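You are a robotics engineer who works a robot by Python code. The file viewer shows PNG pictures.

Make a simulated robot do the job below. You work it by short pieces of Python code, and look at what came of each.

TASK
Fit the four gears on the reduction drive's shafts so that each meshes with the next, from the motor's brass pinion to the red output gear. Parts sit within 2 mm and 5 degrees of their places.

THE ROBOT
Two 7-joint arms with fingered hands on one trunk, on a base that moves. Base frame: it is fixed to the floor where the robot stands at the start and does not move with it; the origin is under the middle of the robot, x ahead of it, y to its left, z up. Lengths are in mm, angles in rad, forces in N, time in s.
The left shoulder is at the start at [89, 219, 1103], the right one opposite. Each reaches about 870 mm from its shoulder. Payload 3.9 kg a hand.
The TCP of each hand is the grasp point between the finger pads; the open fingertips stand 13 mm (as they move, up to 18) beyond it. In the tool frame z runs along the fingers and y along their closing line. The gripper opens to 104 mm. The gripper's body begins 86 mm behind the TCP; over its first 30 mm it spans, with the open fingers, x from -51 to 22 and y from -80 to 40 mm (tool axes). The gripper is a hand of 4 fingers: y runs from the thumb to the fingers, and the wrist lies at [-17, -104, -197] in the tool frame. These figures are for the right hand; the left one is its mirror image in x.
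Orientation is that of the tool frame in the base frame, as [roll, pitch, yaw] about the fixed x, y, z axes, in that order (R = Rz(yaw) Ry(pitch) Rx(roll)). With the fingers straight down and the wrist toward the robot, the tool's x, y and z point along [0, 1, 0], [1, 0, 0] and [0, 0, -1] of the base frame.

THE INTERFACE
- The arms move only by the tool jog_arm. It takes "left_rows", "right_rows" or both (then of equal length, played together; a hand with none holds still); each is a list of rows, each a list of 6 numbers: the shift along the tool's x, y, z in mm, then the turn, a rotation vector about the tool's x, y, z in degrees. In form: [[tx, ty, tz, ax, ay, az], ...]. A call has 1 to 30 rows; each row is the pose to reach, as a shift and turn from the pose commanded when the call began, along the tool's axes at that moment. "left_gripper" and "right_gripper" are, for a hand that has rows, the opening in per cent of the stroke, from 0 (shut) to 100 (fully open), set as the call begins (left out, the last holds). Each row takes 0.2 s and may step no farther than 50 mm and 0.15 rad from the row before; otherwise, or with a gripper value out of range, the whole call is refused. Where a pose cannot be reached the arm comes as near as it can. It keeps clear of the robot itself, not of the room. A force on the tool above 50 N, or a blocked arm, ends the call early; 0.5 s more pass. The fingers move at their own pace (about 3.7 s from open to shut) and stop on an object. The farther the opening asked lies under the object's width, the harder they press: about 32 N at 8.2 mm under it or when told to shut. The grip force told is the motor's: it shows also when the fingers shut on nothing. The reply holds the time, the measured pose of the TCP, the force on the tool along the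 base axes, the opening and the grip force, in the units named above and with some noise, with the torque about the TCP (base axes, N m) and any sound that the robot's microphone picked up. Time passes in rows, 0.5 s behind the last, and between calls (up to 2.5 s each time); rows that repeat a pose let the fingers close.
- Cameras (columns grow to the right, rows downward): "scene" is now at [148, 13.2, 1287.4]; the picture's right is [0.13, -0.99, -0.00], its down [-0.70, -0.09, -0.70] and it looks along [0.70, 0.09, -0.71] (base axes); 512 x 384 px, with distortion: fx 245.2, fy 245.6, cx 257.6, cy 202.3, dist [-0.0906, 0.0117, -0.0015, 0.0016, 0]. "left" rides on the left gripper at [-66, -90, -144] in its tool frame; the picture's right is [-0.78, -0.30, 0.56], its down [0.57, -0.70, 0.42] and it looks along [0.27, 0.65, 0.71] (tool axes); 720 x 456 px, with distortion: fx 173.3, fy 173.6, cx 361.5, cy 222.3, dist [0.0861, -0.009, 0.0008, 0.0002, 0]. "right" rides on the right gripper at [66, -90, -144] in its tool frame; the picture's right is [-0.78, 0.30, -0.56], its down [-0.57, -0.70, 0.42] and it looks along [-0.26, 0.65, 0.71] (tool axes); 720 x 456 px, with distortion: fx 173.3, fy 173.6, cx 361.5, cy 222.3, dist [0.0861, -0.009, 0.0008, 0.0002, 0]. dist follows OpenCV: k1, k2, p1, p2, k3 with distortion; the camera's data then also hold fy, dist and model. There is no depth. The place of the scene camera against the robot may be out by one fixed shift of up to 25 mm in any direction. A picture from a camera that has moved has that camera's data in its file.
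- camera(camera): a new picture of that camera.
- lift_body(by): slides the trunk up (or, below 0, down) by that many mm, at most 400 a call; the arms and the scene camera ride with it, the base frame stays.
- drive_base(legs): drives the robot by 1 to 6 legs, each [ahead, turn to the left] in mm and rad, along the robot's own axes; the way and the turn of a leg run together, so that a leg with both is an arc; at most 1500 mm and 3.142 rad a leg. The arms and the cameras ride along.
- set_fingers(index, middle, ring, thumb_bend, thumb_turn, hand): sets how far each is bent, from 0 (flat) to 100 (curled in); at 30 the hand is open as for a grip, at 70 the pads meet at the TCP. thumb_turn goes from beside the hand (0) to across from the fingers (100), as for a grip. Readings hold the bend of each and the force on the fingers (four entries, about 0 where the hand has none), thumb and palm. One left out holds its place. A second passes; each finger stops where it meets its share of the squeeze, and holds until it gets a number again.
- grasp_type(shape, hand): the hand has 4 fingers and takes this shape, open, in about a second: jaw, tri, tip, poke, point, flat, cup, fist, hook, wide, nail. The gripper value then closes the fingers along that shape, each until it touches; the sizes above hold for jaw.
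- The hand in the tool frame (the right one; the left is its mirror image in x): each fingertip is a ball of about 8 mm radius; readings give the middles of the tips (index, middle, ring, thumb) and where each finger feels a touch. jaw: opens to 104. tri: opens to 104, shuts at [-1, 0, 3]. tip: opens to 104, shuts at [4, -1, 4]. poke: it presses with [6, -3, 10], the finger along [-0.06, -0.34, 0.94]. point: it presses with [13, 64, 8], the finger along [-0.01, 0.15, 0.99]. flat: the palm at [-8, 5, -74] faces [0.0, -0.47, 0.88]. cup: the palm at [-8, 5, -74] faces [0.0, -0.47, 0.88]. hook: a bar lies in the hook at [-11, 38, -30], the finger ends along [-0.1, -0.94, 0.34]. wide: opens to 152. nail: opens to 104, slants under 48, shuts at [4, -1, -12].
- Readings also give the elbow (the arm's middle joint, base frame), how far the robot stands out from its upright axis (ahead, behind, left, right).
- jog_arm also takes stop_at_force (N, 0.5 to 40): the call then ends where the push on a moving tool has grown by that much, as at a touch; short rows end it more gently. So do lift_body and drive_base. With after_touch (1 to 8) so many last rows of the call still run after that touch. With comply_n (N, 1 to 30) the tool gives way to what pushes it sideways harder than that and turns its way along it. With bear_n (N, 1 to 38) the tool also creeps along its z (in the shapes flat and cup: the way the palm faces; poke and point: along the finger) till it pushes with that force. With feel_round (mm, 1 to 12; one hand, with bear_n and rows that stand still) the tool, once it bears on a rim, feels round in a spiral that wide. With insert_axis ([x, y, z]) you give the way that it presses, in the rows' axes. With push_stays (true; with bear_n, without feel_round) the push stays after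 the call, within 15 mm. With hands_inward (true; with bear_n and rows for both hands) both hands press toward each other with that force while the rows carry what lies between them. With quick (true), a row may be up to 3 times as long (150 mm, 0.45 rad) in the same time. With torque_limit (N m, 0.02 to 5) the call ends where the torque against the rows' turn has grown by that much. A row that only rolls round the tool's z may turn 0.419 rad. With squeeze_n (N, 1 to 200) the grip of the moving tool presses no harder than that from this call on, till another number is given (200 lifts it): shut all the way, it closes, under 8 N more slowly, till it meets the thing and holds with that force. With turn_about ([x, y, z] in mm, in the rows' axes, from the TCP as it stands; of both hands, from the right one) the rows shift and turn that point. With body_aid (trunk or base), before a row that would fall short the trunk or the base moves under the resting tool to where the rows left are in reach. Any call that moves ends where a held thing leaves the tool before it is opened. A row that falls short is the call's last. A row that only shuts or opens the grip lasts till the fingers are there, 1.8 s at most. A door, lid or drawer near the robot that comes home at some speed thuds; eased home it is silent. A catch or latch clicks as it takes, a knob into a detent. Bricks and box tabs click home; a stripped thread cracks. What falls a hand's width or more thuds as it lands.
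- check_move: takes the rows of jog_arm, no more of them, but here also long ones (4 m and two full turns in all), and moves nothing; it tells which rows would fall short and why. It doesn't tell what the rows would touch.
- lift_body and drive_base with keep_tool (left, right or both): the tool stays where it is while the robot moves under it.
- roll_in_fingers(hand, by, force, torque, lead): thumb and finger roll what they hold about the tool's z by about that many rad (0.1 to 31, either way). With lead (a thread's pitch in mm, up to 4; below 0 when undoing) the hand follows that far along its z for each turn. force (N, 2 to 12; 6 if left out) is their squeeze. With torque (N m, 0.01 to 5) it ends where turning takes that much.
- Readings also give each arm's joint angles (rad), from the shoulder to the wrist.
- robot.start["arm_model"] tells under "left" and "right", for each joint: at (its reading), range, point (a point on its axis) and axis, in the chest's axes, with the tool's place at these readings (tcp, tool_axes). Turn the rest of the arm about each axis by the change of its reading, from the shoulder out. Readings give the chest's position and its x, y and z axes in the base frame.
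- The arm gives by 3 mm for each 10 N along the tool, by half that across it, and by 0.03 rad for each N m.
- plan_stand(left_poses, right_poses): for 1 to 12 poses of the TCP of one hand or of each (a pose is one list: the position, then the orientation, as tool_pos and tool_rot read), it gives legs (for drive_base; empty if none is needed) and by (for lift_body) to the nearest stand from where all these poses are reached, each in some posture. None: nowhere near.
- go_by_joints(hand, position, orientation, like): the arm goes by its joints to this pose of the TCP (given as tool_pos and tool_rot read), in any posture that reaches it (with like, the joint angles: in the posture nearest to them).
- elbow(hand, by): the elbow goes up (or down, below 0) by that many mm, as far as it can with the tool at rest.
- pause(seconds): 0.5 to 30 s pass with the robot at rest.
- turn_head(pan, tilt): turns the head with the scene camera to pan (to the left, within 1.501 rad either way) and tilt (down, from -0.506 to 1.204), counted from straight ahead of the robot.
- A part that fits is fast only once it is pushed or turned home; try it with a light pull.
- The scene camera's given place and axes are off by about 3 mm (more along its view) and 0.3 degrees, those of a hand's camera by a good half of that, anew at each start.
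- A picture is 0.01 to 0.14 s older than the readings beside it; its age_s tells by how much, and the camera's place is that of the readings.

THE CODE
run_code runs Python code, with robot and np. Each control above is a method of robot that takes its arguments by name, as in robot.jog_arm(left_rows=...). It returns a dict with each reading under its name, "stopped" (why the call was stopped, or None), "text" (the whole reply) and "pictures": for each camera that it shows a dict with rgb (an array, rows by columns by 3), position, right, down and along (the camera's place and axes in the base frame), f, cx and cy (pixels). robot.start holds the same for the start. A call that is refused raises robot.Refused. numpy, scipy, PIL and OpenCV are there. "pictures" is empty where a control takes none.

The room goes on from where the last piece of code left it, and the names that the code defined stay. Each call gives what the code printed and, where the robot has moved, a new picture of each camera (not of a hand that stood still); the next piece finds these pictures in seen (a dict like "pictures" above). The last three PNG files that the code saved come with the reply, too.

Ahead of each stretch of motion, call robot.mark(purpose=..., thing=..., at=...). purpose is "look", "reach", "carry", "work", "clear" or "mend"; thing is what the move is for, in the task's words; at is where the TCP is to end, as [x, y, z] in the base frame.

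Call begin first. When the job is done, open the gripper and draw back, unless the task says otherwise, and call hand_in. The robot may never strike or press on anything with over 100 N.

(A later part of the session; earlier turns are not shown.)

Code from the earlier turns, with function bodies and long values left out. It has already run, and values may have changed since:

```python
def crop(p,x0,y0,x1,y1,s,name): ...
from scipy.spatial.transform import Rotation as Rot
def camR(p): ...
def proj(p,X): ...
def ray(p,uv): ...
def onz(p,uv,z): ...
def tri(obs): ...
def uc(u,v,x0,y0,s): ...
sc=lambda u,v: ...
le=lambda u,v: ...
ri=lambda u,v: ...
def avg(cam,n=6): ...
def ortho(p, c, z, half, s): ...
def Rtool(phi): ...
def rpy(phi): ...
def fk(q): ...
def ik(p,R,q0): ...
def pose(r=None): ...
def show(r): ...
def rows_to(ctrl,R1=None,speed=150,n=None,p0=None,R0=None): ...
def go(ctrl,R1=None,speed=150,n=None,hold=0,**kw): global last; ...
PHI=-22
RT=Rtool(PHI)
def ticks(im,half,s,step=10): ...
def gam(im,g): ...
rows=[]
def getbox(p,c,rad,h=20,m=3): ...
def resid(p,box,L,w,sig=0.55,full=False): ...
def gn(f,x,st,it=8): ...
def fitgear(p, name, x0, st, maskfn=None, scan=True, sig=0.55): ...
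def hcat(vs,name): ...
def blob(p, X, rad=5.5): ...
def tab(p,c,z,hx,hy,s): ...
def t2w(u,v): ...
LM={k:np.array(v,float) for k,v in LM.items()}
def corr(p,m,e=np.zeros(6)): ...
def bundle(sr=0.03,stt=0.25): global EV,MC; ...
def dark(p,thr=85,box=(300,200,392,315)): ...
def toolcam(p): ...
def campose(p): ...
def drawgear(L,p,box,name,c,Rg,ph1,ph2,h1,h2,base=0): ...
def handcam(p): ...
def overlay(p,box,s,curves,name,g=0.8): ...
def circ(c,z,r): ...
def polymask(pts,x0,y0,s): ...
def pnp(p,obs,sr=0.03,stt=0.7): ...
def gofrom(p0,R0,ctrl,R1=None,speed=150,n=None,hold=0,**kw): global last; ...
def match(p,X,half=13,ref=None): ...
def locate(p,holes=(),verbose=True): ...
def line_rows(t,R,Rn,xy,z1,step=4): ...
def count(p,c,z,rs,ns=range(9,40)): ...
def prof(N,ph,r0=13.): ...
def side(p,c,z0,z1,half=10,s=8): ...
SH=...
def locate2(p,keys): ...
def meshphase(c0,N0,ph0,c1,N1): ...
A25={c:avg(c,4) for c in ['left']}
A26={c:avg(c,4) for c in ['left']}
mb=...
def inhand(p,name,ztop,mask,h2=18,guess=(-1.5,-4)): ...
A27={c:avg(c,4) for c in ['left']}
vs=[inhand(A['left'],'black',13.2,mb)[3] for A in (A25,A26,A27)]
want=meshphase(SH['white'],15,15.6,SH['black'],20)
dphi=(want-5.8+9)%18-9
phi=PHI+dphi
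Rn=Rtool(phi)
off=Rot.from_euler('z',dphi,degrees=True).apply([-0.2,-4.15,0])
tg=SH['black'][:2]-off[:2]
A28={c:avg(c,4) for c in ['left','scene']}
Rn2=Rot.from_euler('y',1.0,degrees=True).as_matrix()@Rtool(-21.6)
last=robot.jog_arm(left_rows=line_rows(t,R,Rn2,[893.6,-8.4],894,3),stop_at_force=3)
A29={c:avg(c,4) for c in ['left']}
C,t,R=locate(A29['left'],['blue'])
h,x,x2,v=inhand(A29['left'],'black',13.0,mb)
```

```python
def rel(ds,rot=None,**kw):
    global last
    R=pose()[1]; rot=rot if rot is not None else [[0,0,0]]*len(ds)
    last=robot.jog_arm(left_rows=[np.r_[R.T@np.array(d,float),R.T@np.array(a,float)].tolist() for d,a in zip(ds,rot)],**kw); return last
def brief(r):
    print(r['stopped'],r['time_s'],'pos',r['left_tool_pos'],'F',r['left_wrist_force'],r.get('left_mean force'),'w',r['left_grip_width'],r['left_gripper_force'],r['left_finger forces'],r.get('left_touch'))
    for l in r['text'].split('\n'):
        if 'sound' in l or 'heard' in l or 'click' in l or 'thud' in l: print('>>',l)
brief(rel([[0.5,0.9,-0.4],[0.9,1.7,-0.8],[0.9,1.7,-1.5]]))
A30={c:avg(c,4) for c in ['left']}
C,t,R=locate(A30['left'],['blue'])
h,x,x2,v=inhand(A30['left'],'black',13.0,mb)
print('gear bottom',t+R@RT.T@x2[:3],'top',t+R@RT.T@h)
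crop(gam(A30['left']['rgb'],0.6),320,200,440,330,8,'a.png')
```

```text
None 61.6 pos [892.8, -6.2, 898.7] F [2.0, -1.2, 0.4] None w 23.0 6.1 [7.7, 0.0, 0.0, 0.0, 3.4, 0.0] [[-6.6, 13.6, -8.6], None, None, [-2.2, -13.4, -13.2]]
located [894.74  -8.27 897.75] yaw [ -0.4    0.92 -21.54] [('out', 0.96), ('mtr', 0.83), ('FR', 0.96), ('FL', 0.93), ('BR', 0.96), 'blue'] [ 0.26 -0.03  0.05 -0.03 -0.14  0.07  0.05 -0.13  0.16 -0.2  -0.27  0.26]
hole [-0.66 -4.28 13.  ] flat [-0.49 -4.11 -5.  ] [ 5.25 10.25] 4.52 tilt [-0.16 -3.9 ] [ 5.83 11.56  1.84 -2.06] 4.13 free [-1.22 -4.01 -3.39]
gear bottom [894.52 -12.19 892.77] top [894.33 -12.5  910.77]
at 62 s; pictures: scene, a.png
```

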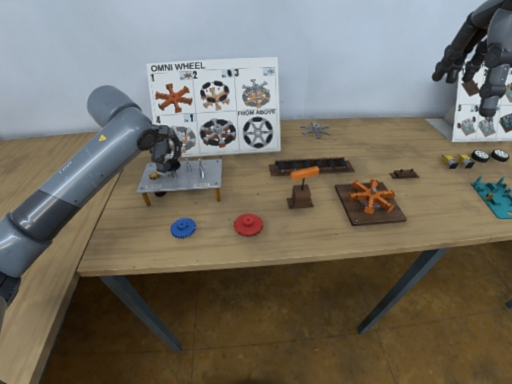

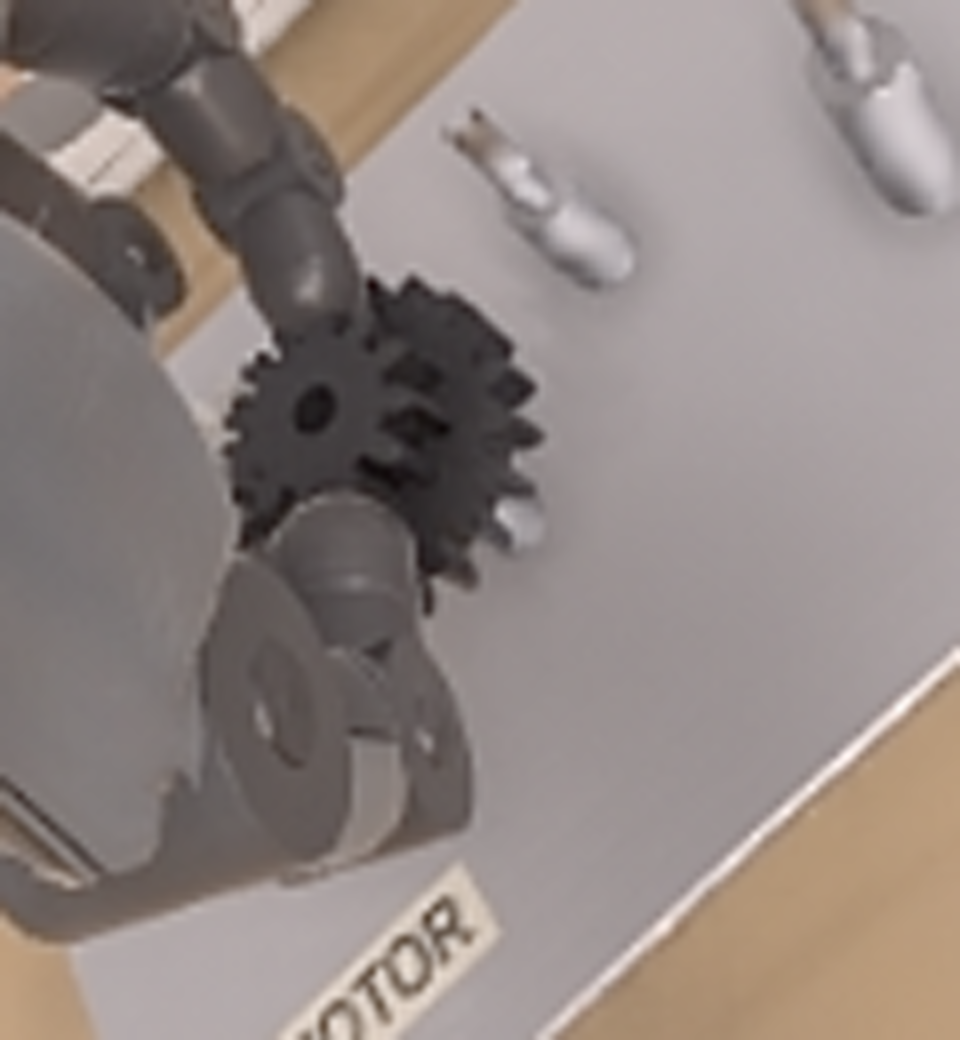

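```python
brief(rel([[0.4,-0.25,-z] for z in np.arange(1,9)*2.55],comply_n=1.5,stop_at_force=5))
A31={c:avg(c,4) for c in ['left','scene']}
C,t,R=locate(A31['left'],['blue'])
h,x,x2,v=inhand(A31['left'],'black',13.0,mb)
print('gear bottom',t+R@RT.T@x2[:3],'top',t+R@RT.T@h)
crop(gam(A31['left']['rgb'],0.6),320,200,440,330,8,'a.png')
```

```text
None 63.7 pos [893.9, -8.0, 877.6] F [2.2, -1.1, 1.9] None w 23.4 5.7 [8.3, 0.0, 0.0, 0.1, 4.1, 0.1] [[-7.0, 15.4, -8.6], None, None, [-1.7, -12.7, -12.7]]
located [894.99  -8.03 877.3 ] yaw [ -0.41   0.84 -21.51] [('out', 0.95), ('FR', 0.97), ('FL', 0.93), ('BR', 0.94), 'blue'] [ 0.21 -0.14 -0.32  0.04  0.12 -0.22  0.14 -0.06 -0.14  0.39]
hole [-2.2  -1.24 13.  ] flat [-0.22 -4.18 -5.  ] [ 4.71 10.72] 4.4 tilt [-0.24 -3.98] [ 5.33 11.76  1.51  0.66] 4.27 free [-1.26 -4.11 -3.66]
gear bottom [894.71 -12.04 872.32] top [893.    -9.24 890.34]
at 64 s; pictures: scene, left, a.png
```

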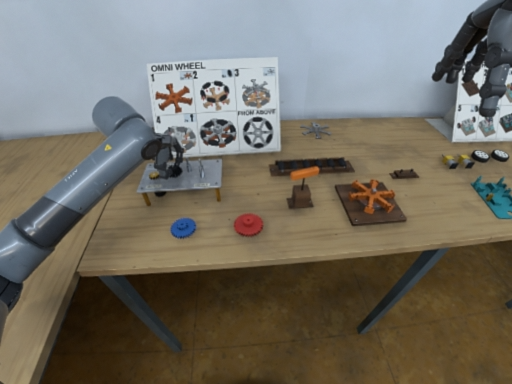

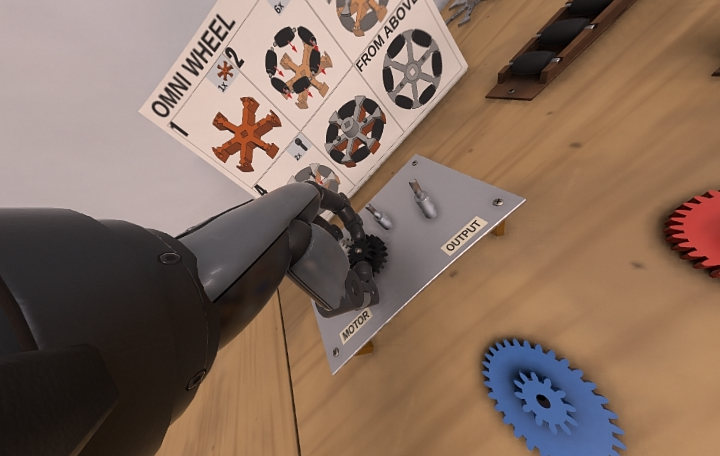

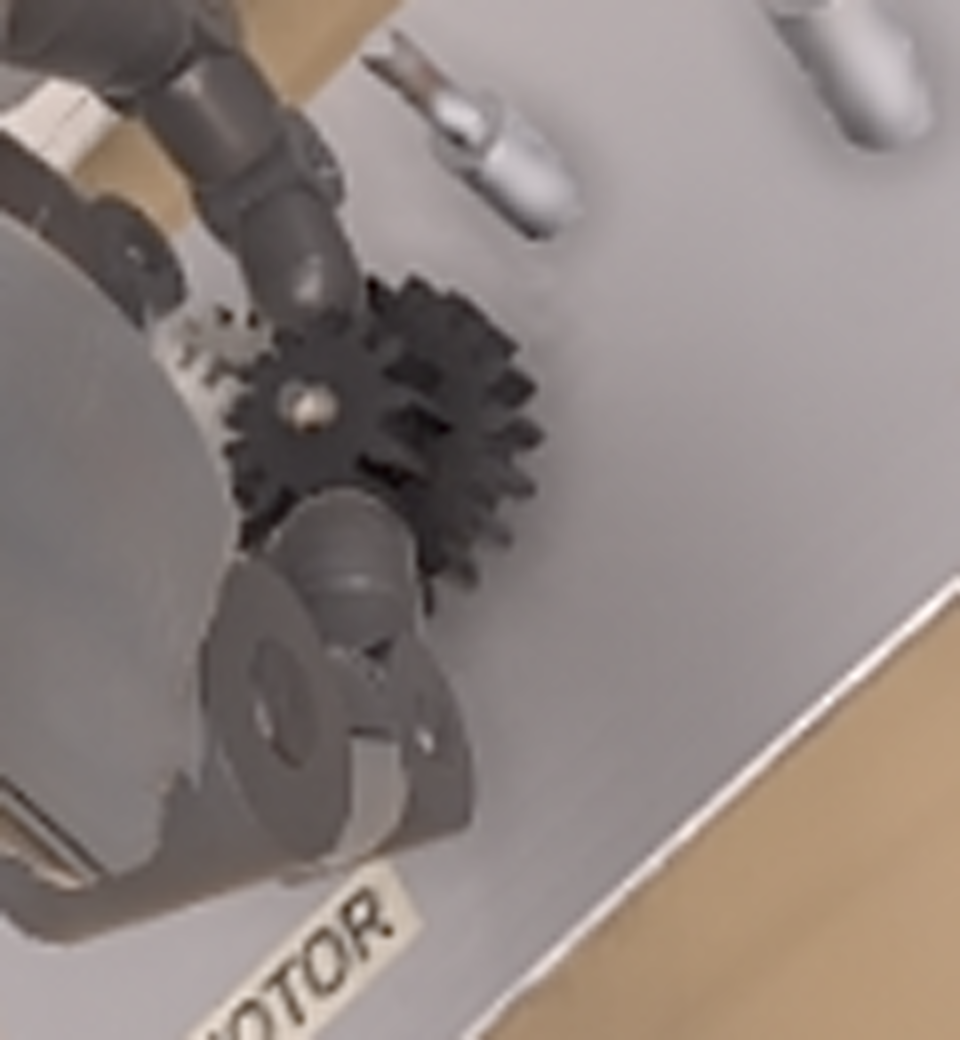

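```python
robot.mark(purpose='work',thing='black gear',at=[895,-8,877])
brief(rel([[0,0,-0.8],[0,0,-1.5]]))
A32={c:avg(c,4) for c in ['left']}
C,t2,R=locate(A32['left'],['blue']); assert t[2]-t2[2]<1.2 and last['left_wrist_force'][2]>3
t=t2
robot.mark(purpose='clear',thing='black gear',at=[885,-2,955])
rows=[[0,0,-0.8,0,0,0],[0,0,-2,0,0,0]]+rows_to([[t[0],t[1],935],[885,-2,957]],RT,90,None,t-[0,0,1.5],R)
last=robot.jog_arm(left_rows=rows,left_gripper=33); brief(last)
A33={c:avg(c,4) for c in ['left','scene']}
C,t,R=locate(A33['left'],['blue'])
crop(gam(A33['left']['rgb'],0.7),345,200,475,330,8,'a.png')
crop(A33['scene'],130,130,230,210,10,'b.png')
```

```text
None 64.2 pos [894.1, -7.9, 877.4] F [0.8, -0.8, 2.3] None w 23.2 6.5 [9.3, 0.0, 0.0, 0.0, 5.1, 0.0] [[-8.1, 15.5, -7.9], None, None, [-1.8, -13.3, -12.2]]
located [895.17  -8.03 877.05] yaw [ -0.45   0.79 -21.56] [('out', 0.96), ('FR', 0.97), ('FL', 0.9), ('BR', 0.95), 'blue'] [ 0.24 -0.13 -0.2   0.08  0.07 -0.2   0.07 -0.06 -0.13  0.25]
Traceback (most recent call last):
  File "code49", line 5, in <module>
    C,t2,R=locate(A32['left'],['blue']); assert t[2]-t2[2]<1.2 and last['left_wrist_force'][2]>3
                                                ^^^^^^^^^^^^^^^^^^^^^^^^^^^^^^^^^^^^^^^^^^^^^^^^
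AssertionError
at 64 s; pictures: scene
```

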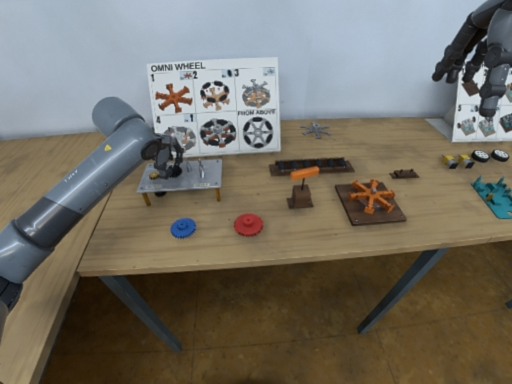

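```python
t=t2
robot.mark(purpose='clear',thing='black gear',at=[885,-2,955])
rows=[[0,0,-0.8,0,0,0],[0,0,-2,0,0,0]]+rows_to([[t[0],t[1],935],[885,-2,957]],RT,90,None,t-[0,0,1.5],R)
last=robot.jog_arm(left_rows=rows,left_gripper=33); brief(last)
A33={c:avg(c,4) for c in ['left','scene']}
C,t,R=locate(A33['left'],['blue'])
crop(gam(A33['left']['rgb'],0.7),345,200,475,330,8,'a.png')
crop(A33['scene'],130,130,230,210,10,'b.png')
hcat([ticks(gam(ortho(C,[903,-8],z,45,9),0.6),45,9) for z in (881.5,891.5)],'c.png')
```

```text
None 67.0 pos [883.2, -1.4, 958.3] F [0.4, 0.6, -1.2] None w 33.9 0.1 [0.1, 0.1, 0.1, 0.0, 0.0, 0.0] None
located [884.74  -2.34 956.46] yaw [  0.09   0.27 -21.55] [('out', 0.97), ('FR', 0.95), ('FL', 0.96), ('BR', 0.96), 'blue'] [ 0.1   0.03  0.01  0.03  0.17  0.01  0.02 -0.19 -0.2   0.01]
at 67 s; pictures: scene, left, a.png, b.png, c.png
```

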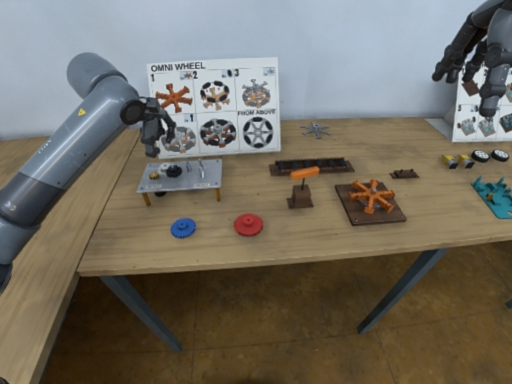

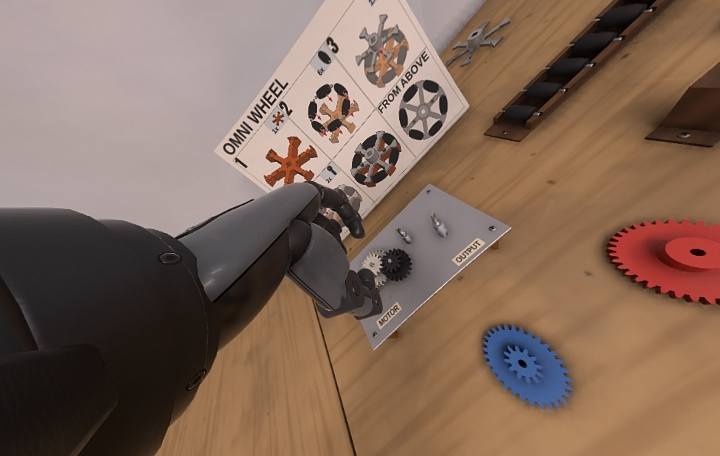

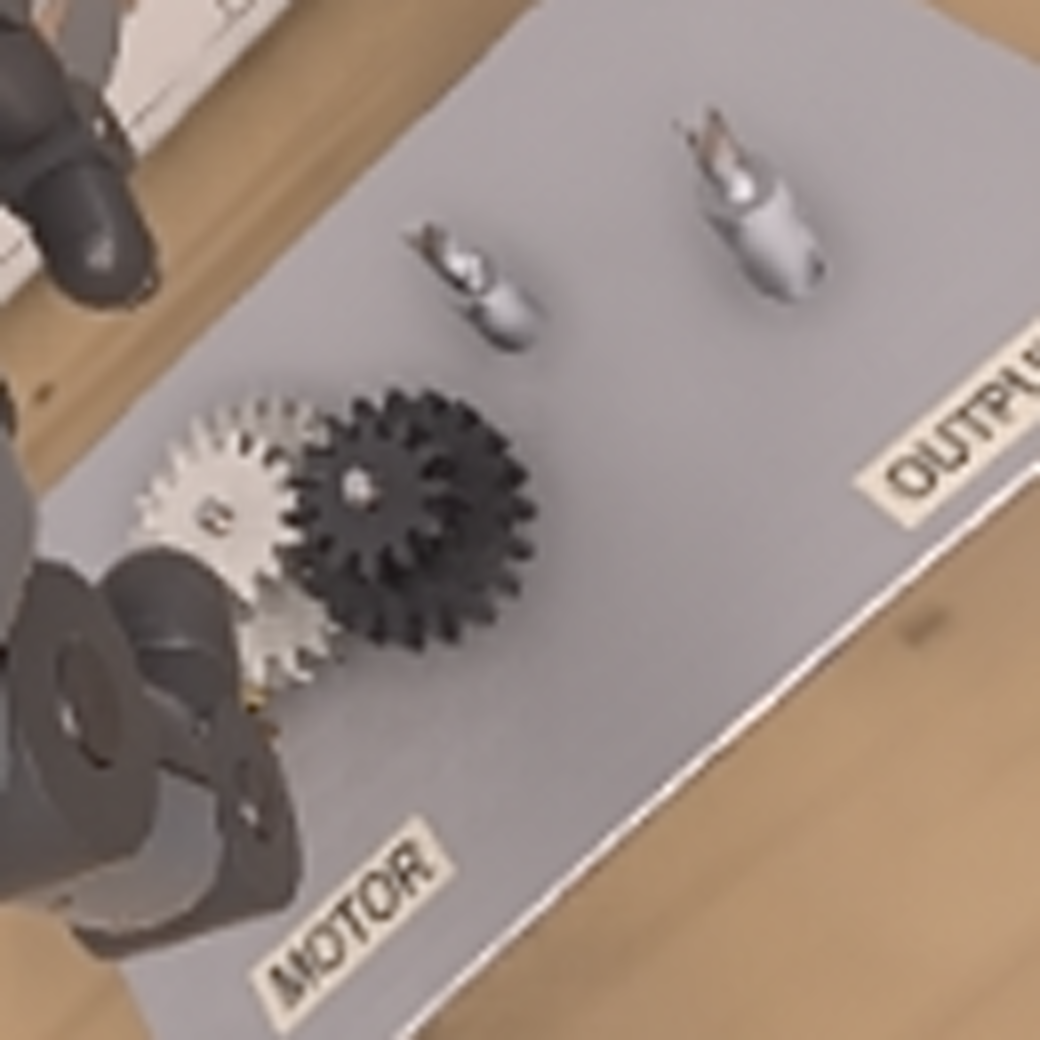

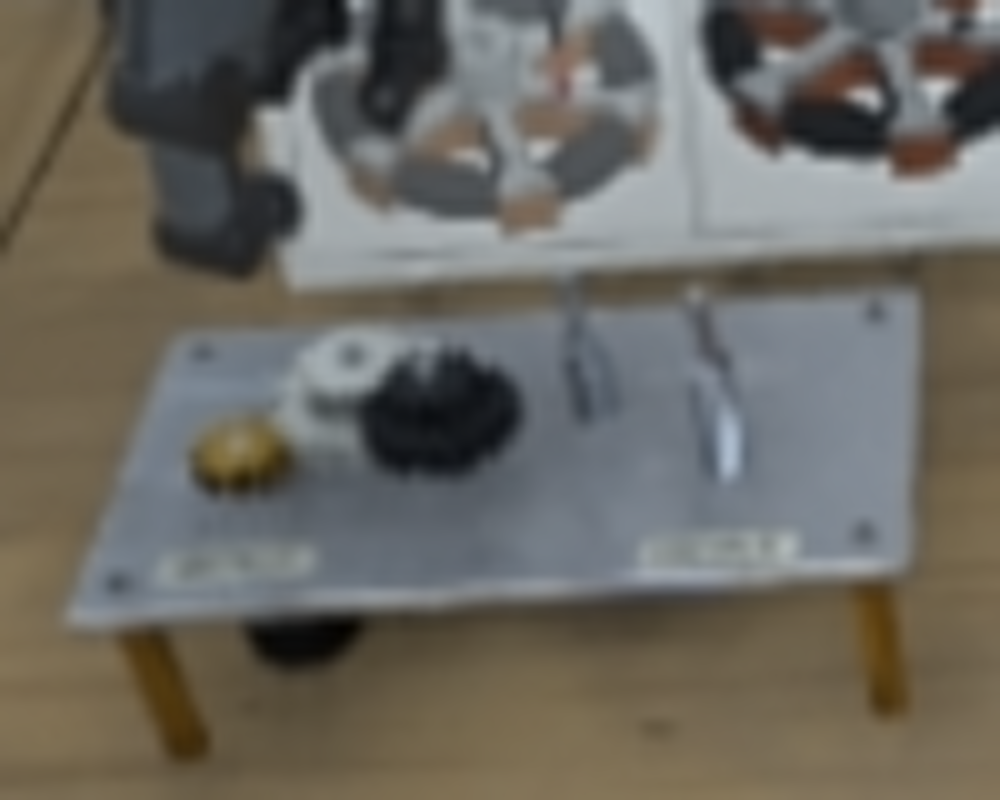

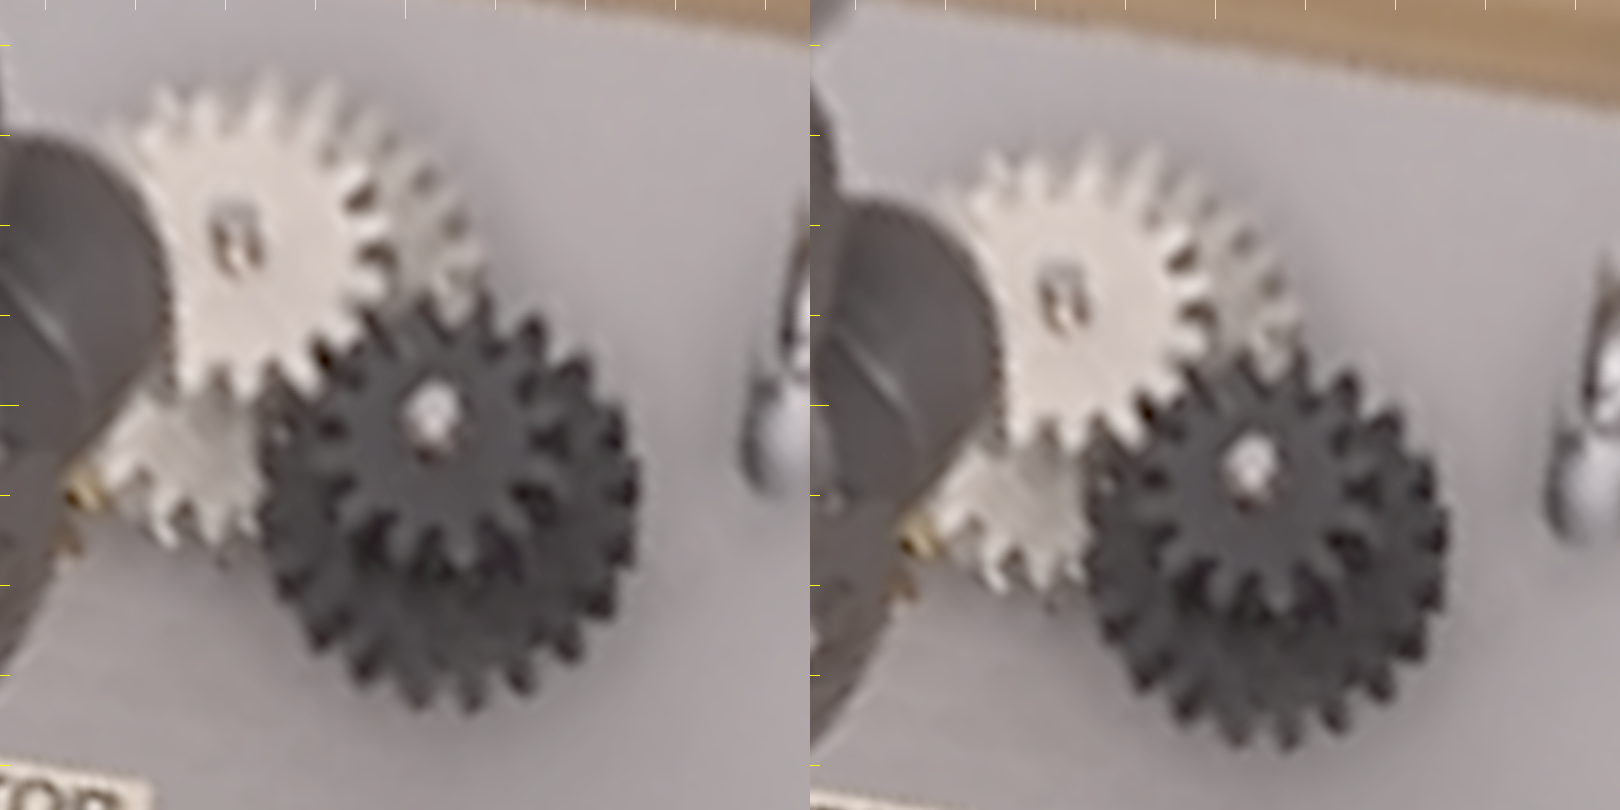

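```python
C33=C
mk=polymask([(315,560),(310,460),(350,380),(460,365),(560,470),(560,600),(450,680),(360,660),(345,600)],345,200,8)
x,e,v=fitgear(C,'black',[*SH['black'],0,0,8,18,0,0],[.3,.3,0,.01,.02,0,0,0,0],mk);print('black',x[:3],np.degrees(x[3:5]),e); XK=x
x,e,v2=fitgear(C,'blue',[*LM['blue'][:2],798.6,0,0,8,18,0,0],[.3,.3,0,.01,.02,0,0,0,0]);print('blue',x[:3],np.degrees(x[3:5]),e); XU=x
xr,e,v3=fitgear(C,'red',[*LM['red'][:2],798.6,0,0,8,22,0,0],[.3,.3,0,.01,.02,0,.3,0,0]);print('red',xr[:3],np.degrees(xr[3]),xr[6],e)
hcat([v,v2,v3,side(C,SH['blue'],852,914,10,12),side(C,SH['red'],852,924,10,12)],'b.png')
phi=(np.degrees(x[4])+15+10+37)%30-37; print(phi); Rg=Rtool(phi); tg=x[:2]-(Rg@[-4.0,0.3,0])[:2]
robot.mark(purpose='reach',thing='blue gear',at=[tg[0],tg[1],803])
show(gofrom(t,R,[[tg[0],tg[1],950],[*tg,838]],Rg,speed=150,left_gripper=30))
cmd=np.r_[tg,838]
A34={c:avg(c,4) for c in ['left']}
C,t,R=locate2(A34['left'],['blue','k2','k3','red']); print(cmd)
crop(gam(A34['left']['rgb'],0.7),330,215,430,315,10,'a.png')
```

```text
black [894.23 -12.37 873.5 ] [ 6.27 12.12] 6.752389518962797
blue [756.67 -17.   798.6 ] [ 7.66 13.58] 8.259067680023433
red [ 727.35 -178.63  798.6 ] 2.117426151841631 22.342648602777963 8.553663321702864
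-21.42055243422908
stopped None
time_s 69.2
left_tool_pos [756.0, -10.9, 839.7]
left_tool_rot [-3.141, 0.0, 1.195]
left_wrist_force [0.7, -0.6, 0.5]
left_moment [-0.02, 0.0, 0.03]
left_grip_width 31.2
left_gripper_force 0.2
left_bend [70.0, 93.0, 95.0, 50.0, 100.0]
left_finger forces [0.0, 0.0, 0.0, 0.0, 0.0, 0.1]
left_fingertips [[-9.0, 21.6, -13.0], [11.2, -3.2, -45.6], [30.3, -7.4, -54.1], [-0.3, -24.8, -13.0]]
left_joint angles [0.098, 1.023, -0.284, 2.349, 0.583, -1.393, 0.827]
left_elbow [478.0, 321.3, 934.9]
chest position [193.6, -64.9, 1088.0]
>> left joints allow a turn about the tool's z of: [4.014, -0.873]
located [756.6  -12.09 838.56] [  0.09   0.02 -21.55] [ 0.06  0.01 -0.03 -0.06  0.05  0.05 -0.1  -0.01]
[757.85 -13.16 838.  ]
at 69 s; pictures: scene, left, b.png, a.png
```

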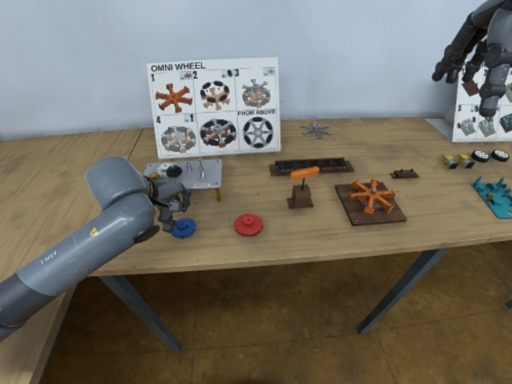

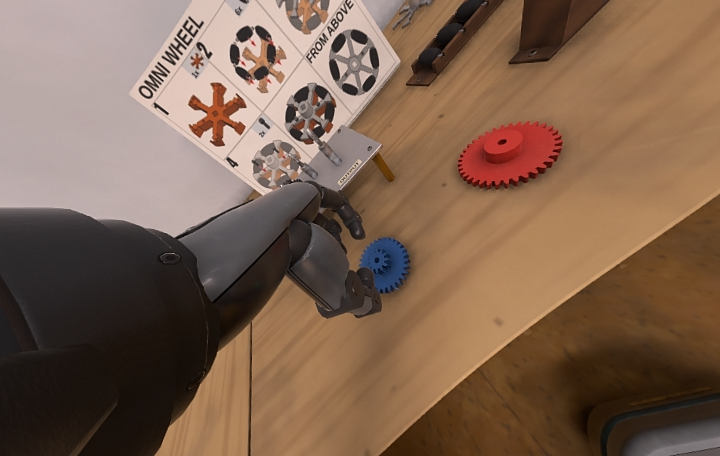

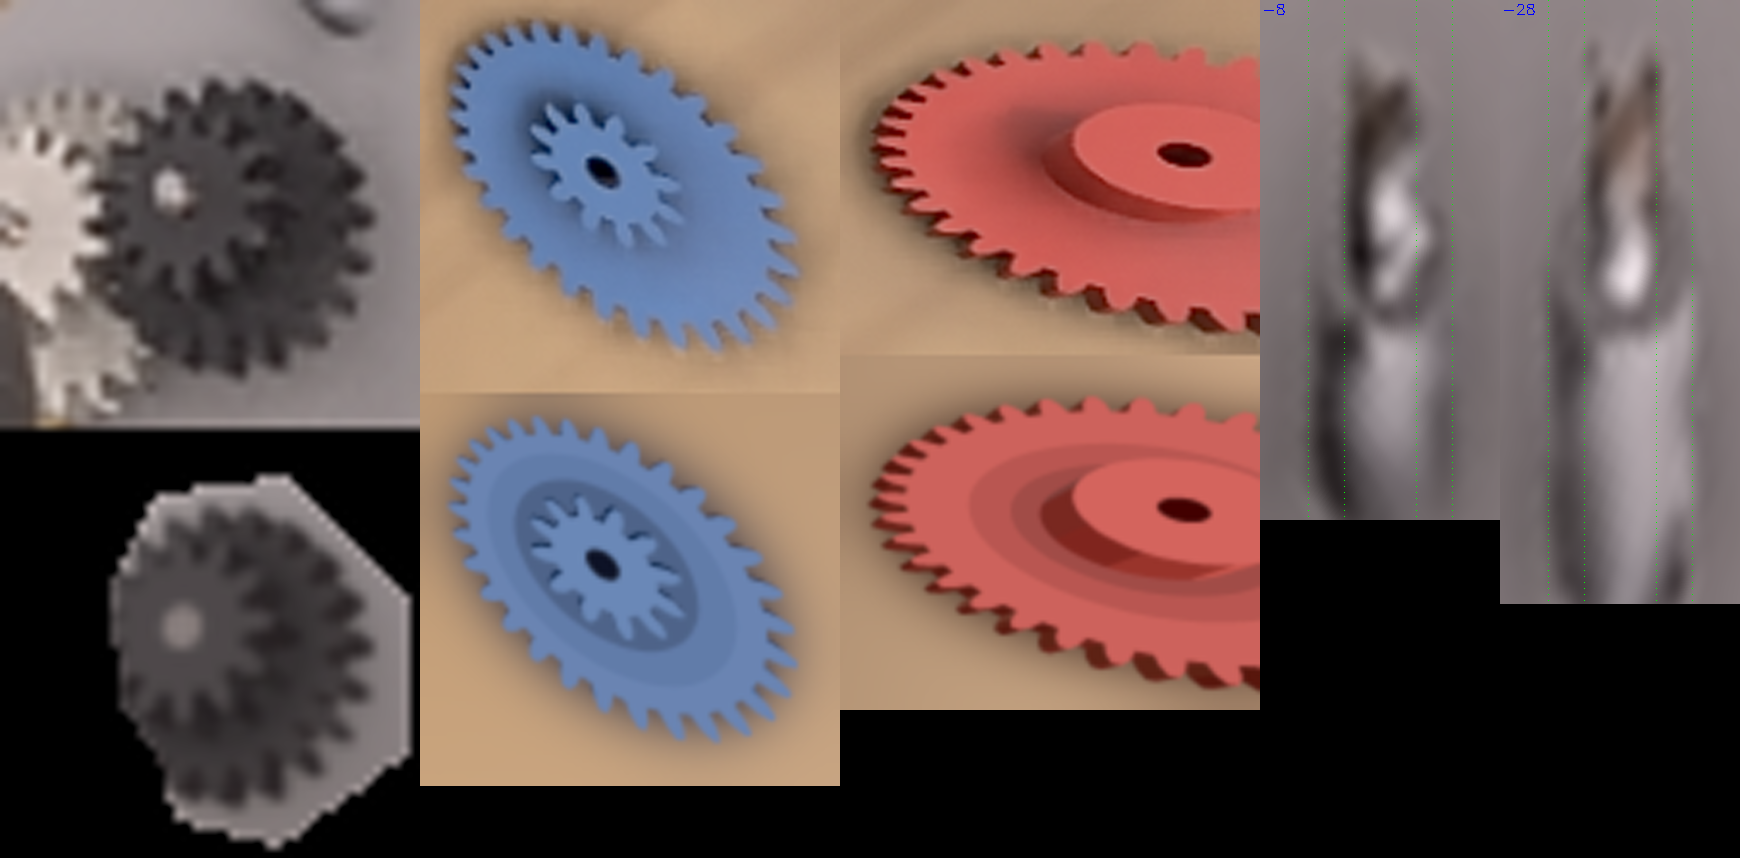

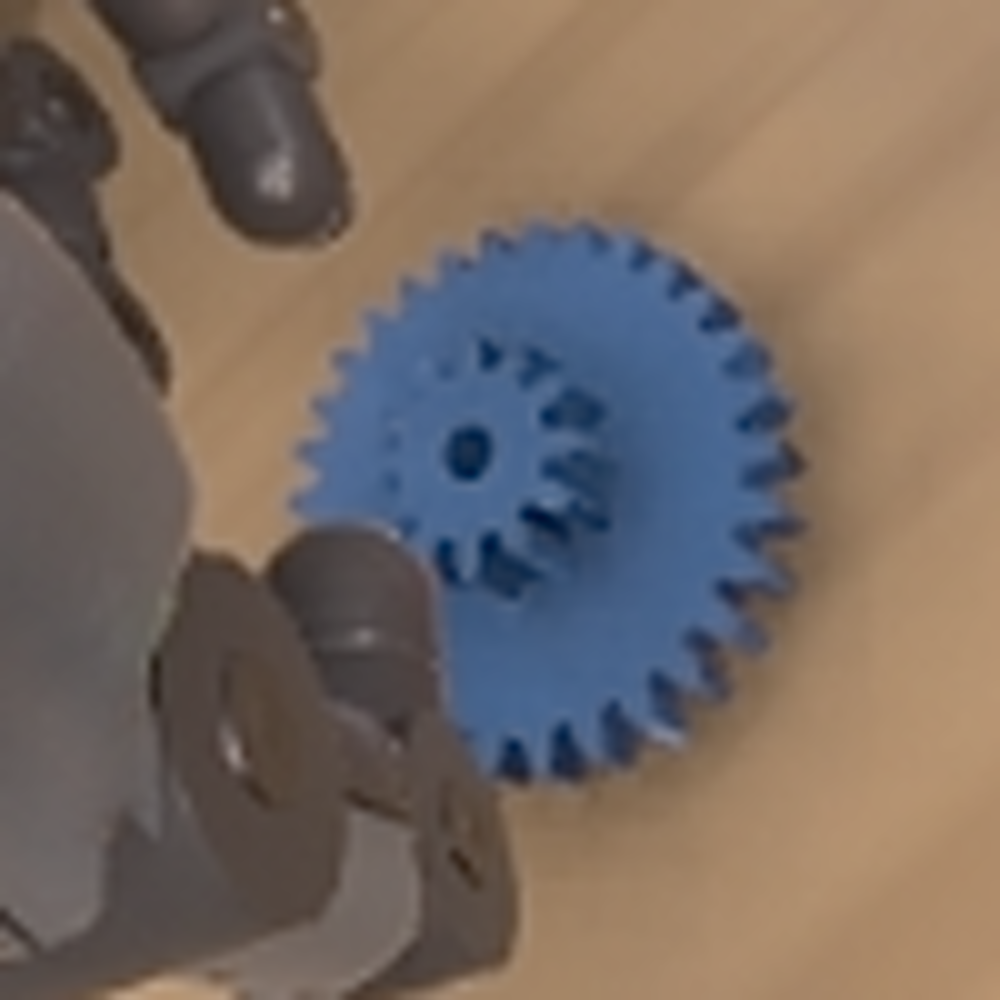

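```python
tg=XU[:2]-(Rg@[-4.2,-0.2,0])[:2]
brief(gofrom((t+cmd)/2,Rg,[[*tg,826],[*tg,800.5]],None,speed=30,stop_at_force=2.5))
A35={c:avg(c,4) for c in ['left']}
C,t,R=locate2(A35['left'],['k2','k3','red']); h=onz(C,blob(C,LM['blue']),816.6); ht=R.T@(h-t); print(h,ht)
assert abs(ht[0]+4.2)<2 and abs(ht[1])<2.5 and t[2]<805.5
d=np.clip([ht[0]+4.2,ht[1]+0.2],-1.5,1.5)
last=robot.jog_arm(left_rows=[[d[0],d[1],0,0,0,0]]*6,left_gripper=0,squeeze_n=6,bear_n=2); brief(last)
A36={c:avg(c,4) for c in ['left']}
C,t,R=locate2(A36['left'],['k2','k3','red']); h=onz(C,blob(C,LM['blue']),816.6); ht=R.T@(h-t); print(h,ht)
crop(gam(A36['left']['rgb'],0.7),320,210,410,310,10,'a.png')
```

```text
stopped in row 9 (left hand): the force on the tool changed by as much as was asked; the commanded pose now lies on the row's line, as far along as the tool got 71.8 pos [758.4, -12.5, 803.6] F [-0.9, 0.0, 0.1] None w 31.2 0.0 [0.7, 0.1, 0.0, 0.1, 0.0, 0.0] [[-12.8, 15.9, -3.2], None, None, None]
located [758.68 -12.65 802.82] [  0.01  -0.   -21.49] [-0.12 -0.07  0.1  -0.05 -0.02  0.1 ]
[756.8  -16.59 816.6 ] [ -4.36  -0.3  -13.79]
None 74.1 pos [758.6, -12.5, 803.1] F [-0.4, 0.5, 2.9] [-0.22, 0.18, 2.39] w 22.4 5.6 [6.5, 0.0, 0.0, 0.1, 6.3, 0.0] [[-7.9, 13.2, -8.1], None, None, [-2.3, -13.9, -12.7]]
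located [758.69 -12.56 802.45] [  0.    -0.08 -21.46] [-0.12 -0.07  0.14 -0.03 -0.05  0.1 ]
[756.52 -16.21 816.6 ] [ -4.2   -0.67 -14.16]
at 74 s; pictures: scene, left, a.png
```

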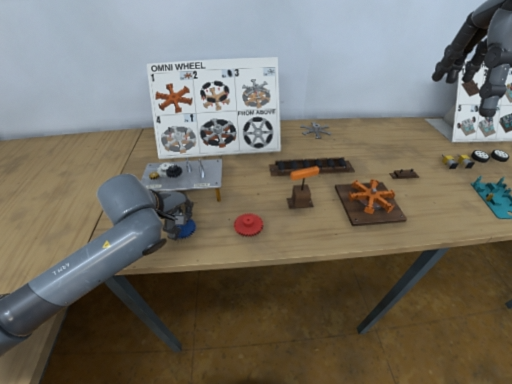

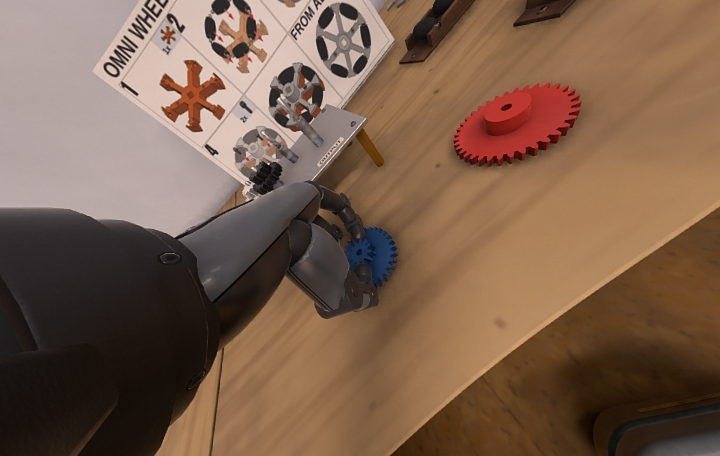

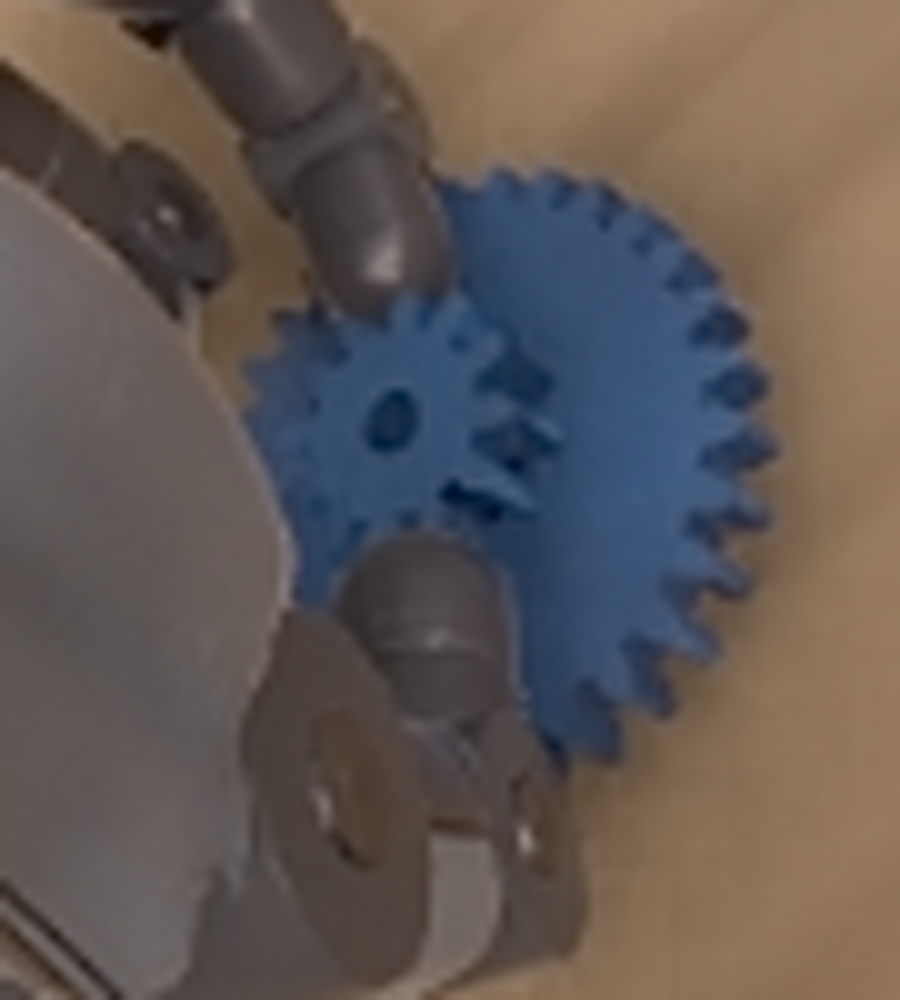

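```python
C36=C; t36=t
robot.mark(purpose='carry',thing='blue gear',at=[911,-48,887])
last=robot.jog_arm(left_rows=[[0,0,-z,0,0,0] for z in (4,10,18,26)]); brief(last)
A37={c:avg(c,4) for c in ['left']}
mu=polymask([(230,350),(270,295),(330,335),(420,325),(480,290),(460,150),(640,160),(810,380),(800,600),(700,740),(590,790),(545,700),(525,550),(440,505),(350,530),(310,540)],320,210,10)
o=[inhand(A['left'],'blue',14.0,mu,guess=(-2,-4)) for A in (A36,A37)]; hcat([a[3] for a in o]+[side(C36,SH['blue'],852,914,10,12),side(C36,SH['red'],852,924,10,12)],'b.png')
C,t,R=locate2(A37['left'],['k2','k3','red'])
crop(gam(A37['left']['rgb'],0.7),320,210,410,310,10,'a.png')
overlay(C36,[230,110,330,210],10,[circ(XK,873.5,22),circ(XK,881.5,22),circ(XK,891.5,14)],'c.png',0.6)
```

```text
None 75.3 pos [756.9, -13.1, 828.5] F [0.3, 0.4, -0.6] None w 21.8 6.3 [5.2, 0.0, 0.0, 0.1, 4.9, 0.0] [[-6.8, 12.8, -10.0], None, None, [-0.9, -14.2, -13.5]]
hole [-2.06 -3.61 14.  ] flat [-2.08 -3.71 -4.  ] [4.55 7.7 ] 4.29 tilt [-2.38 -3.4 ] [5.27 8.45 1.03 1.  ] 4.25 free [-2.38 -3.4  -4.  ]
hole [-1.76 -3.66 14.  ] flat [-1.87 -3.47 -4.  ] [3.62 9.94] 4.6 tilt [-1.76 -3.19] [4.04 9.79 1.65 0.01] 4.5 free [-1.48 -3.16 -4.41]
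located [758.41 -13.49 827.51] [  0.14   0.19 -21.5 ] [ 0.01 -0.07 -0.04 -0.    0.03  0.09]
at 75 s; pictures: scene, left, b.png, a.png, c.png
```

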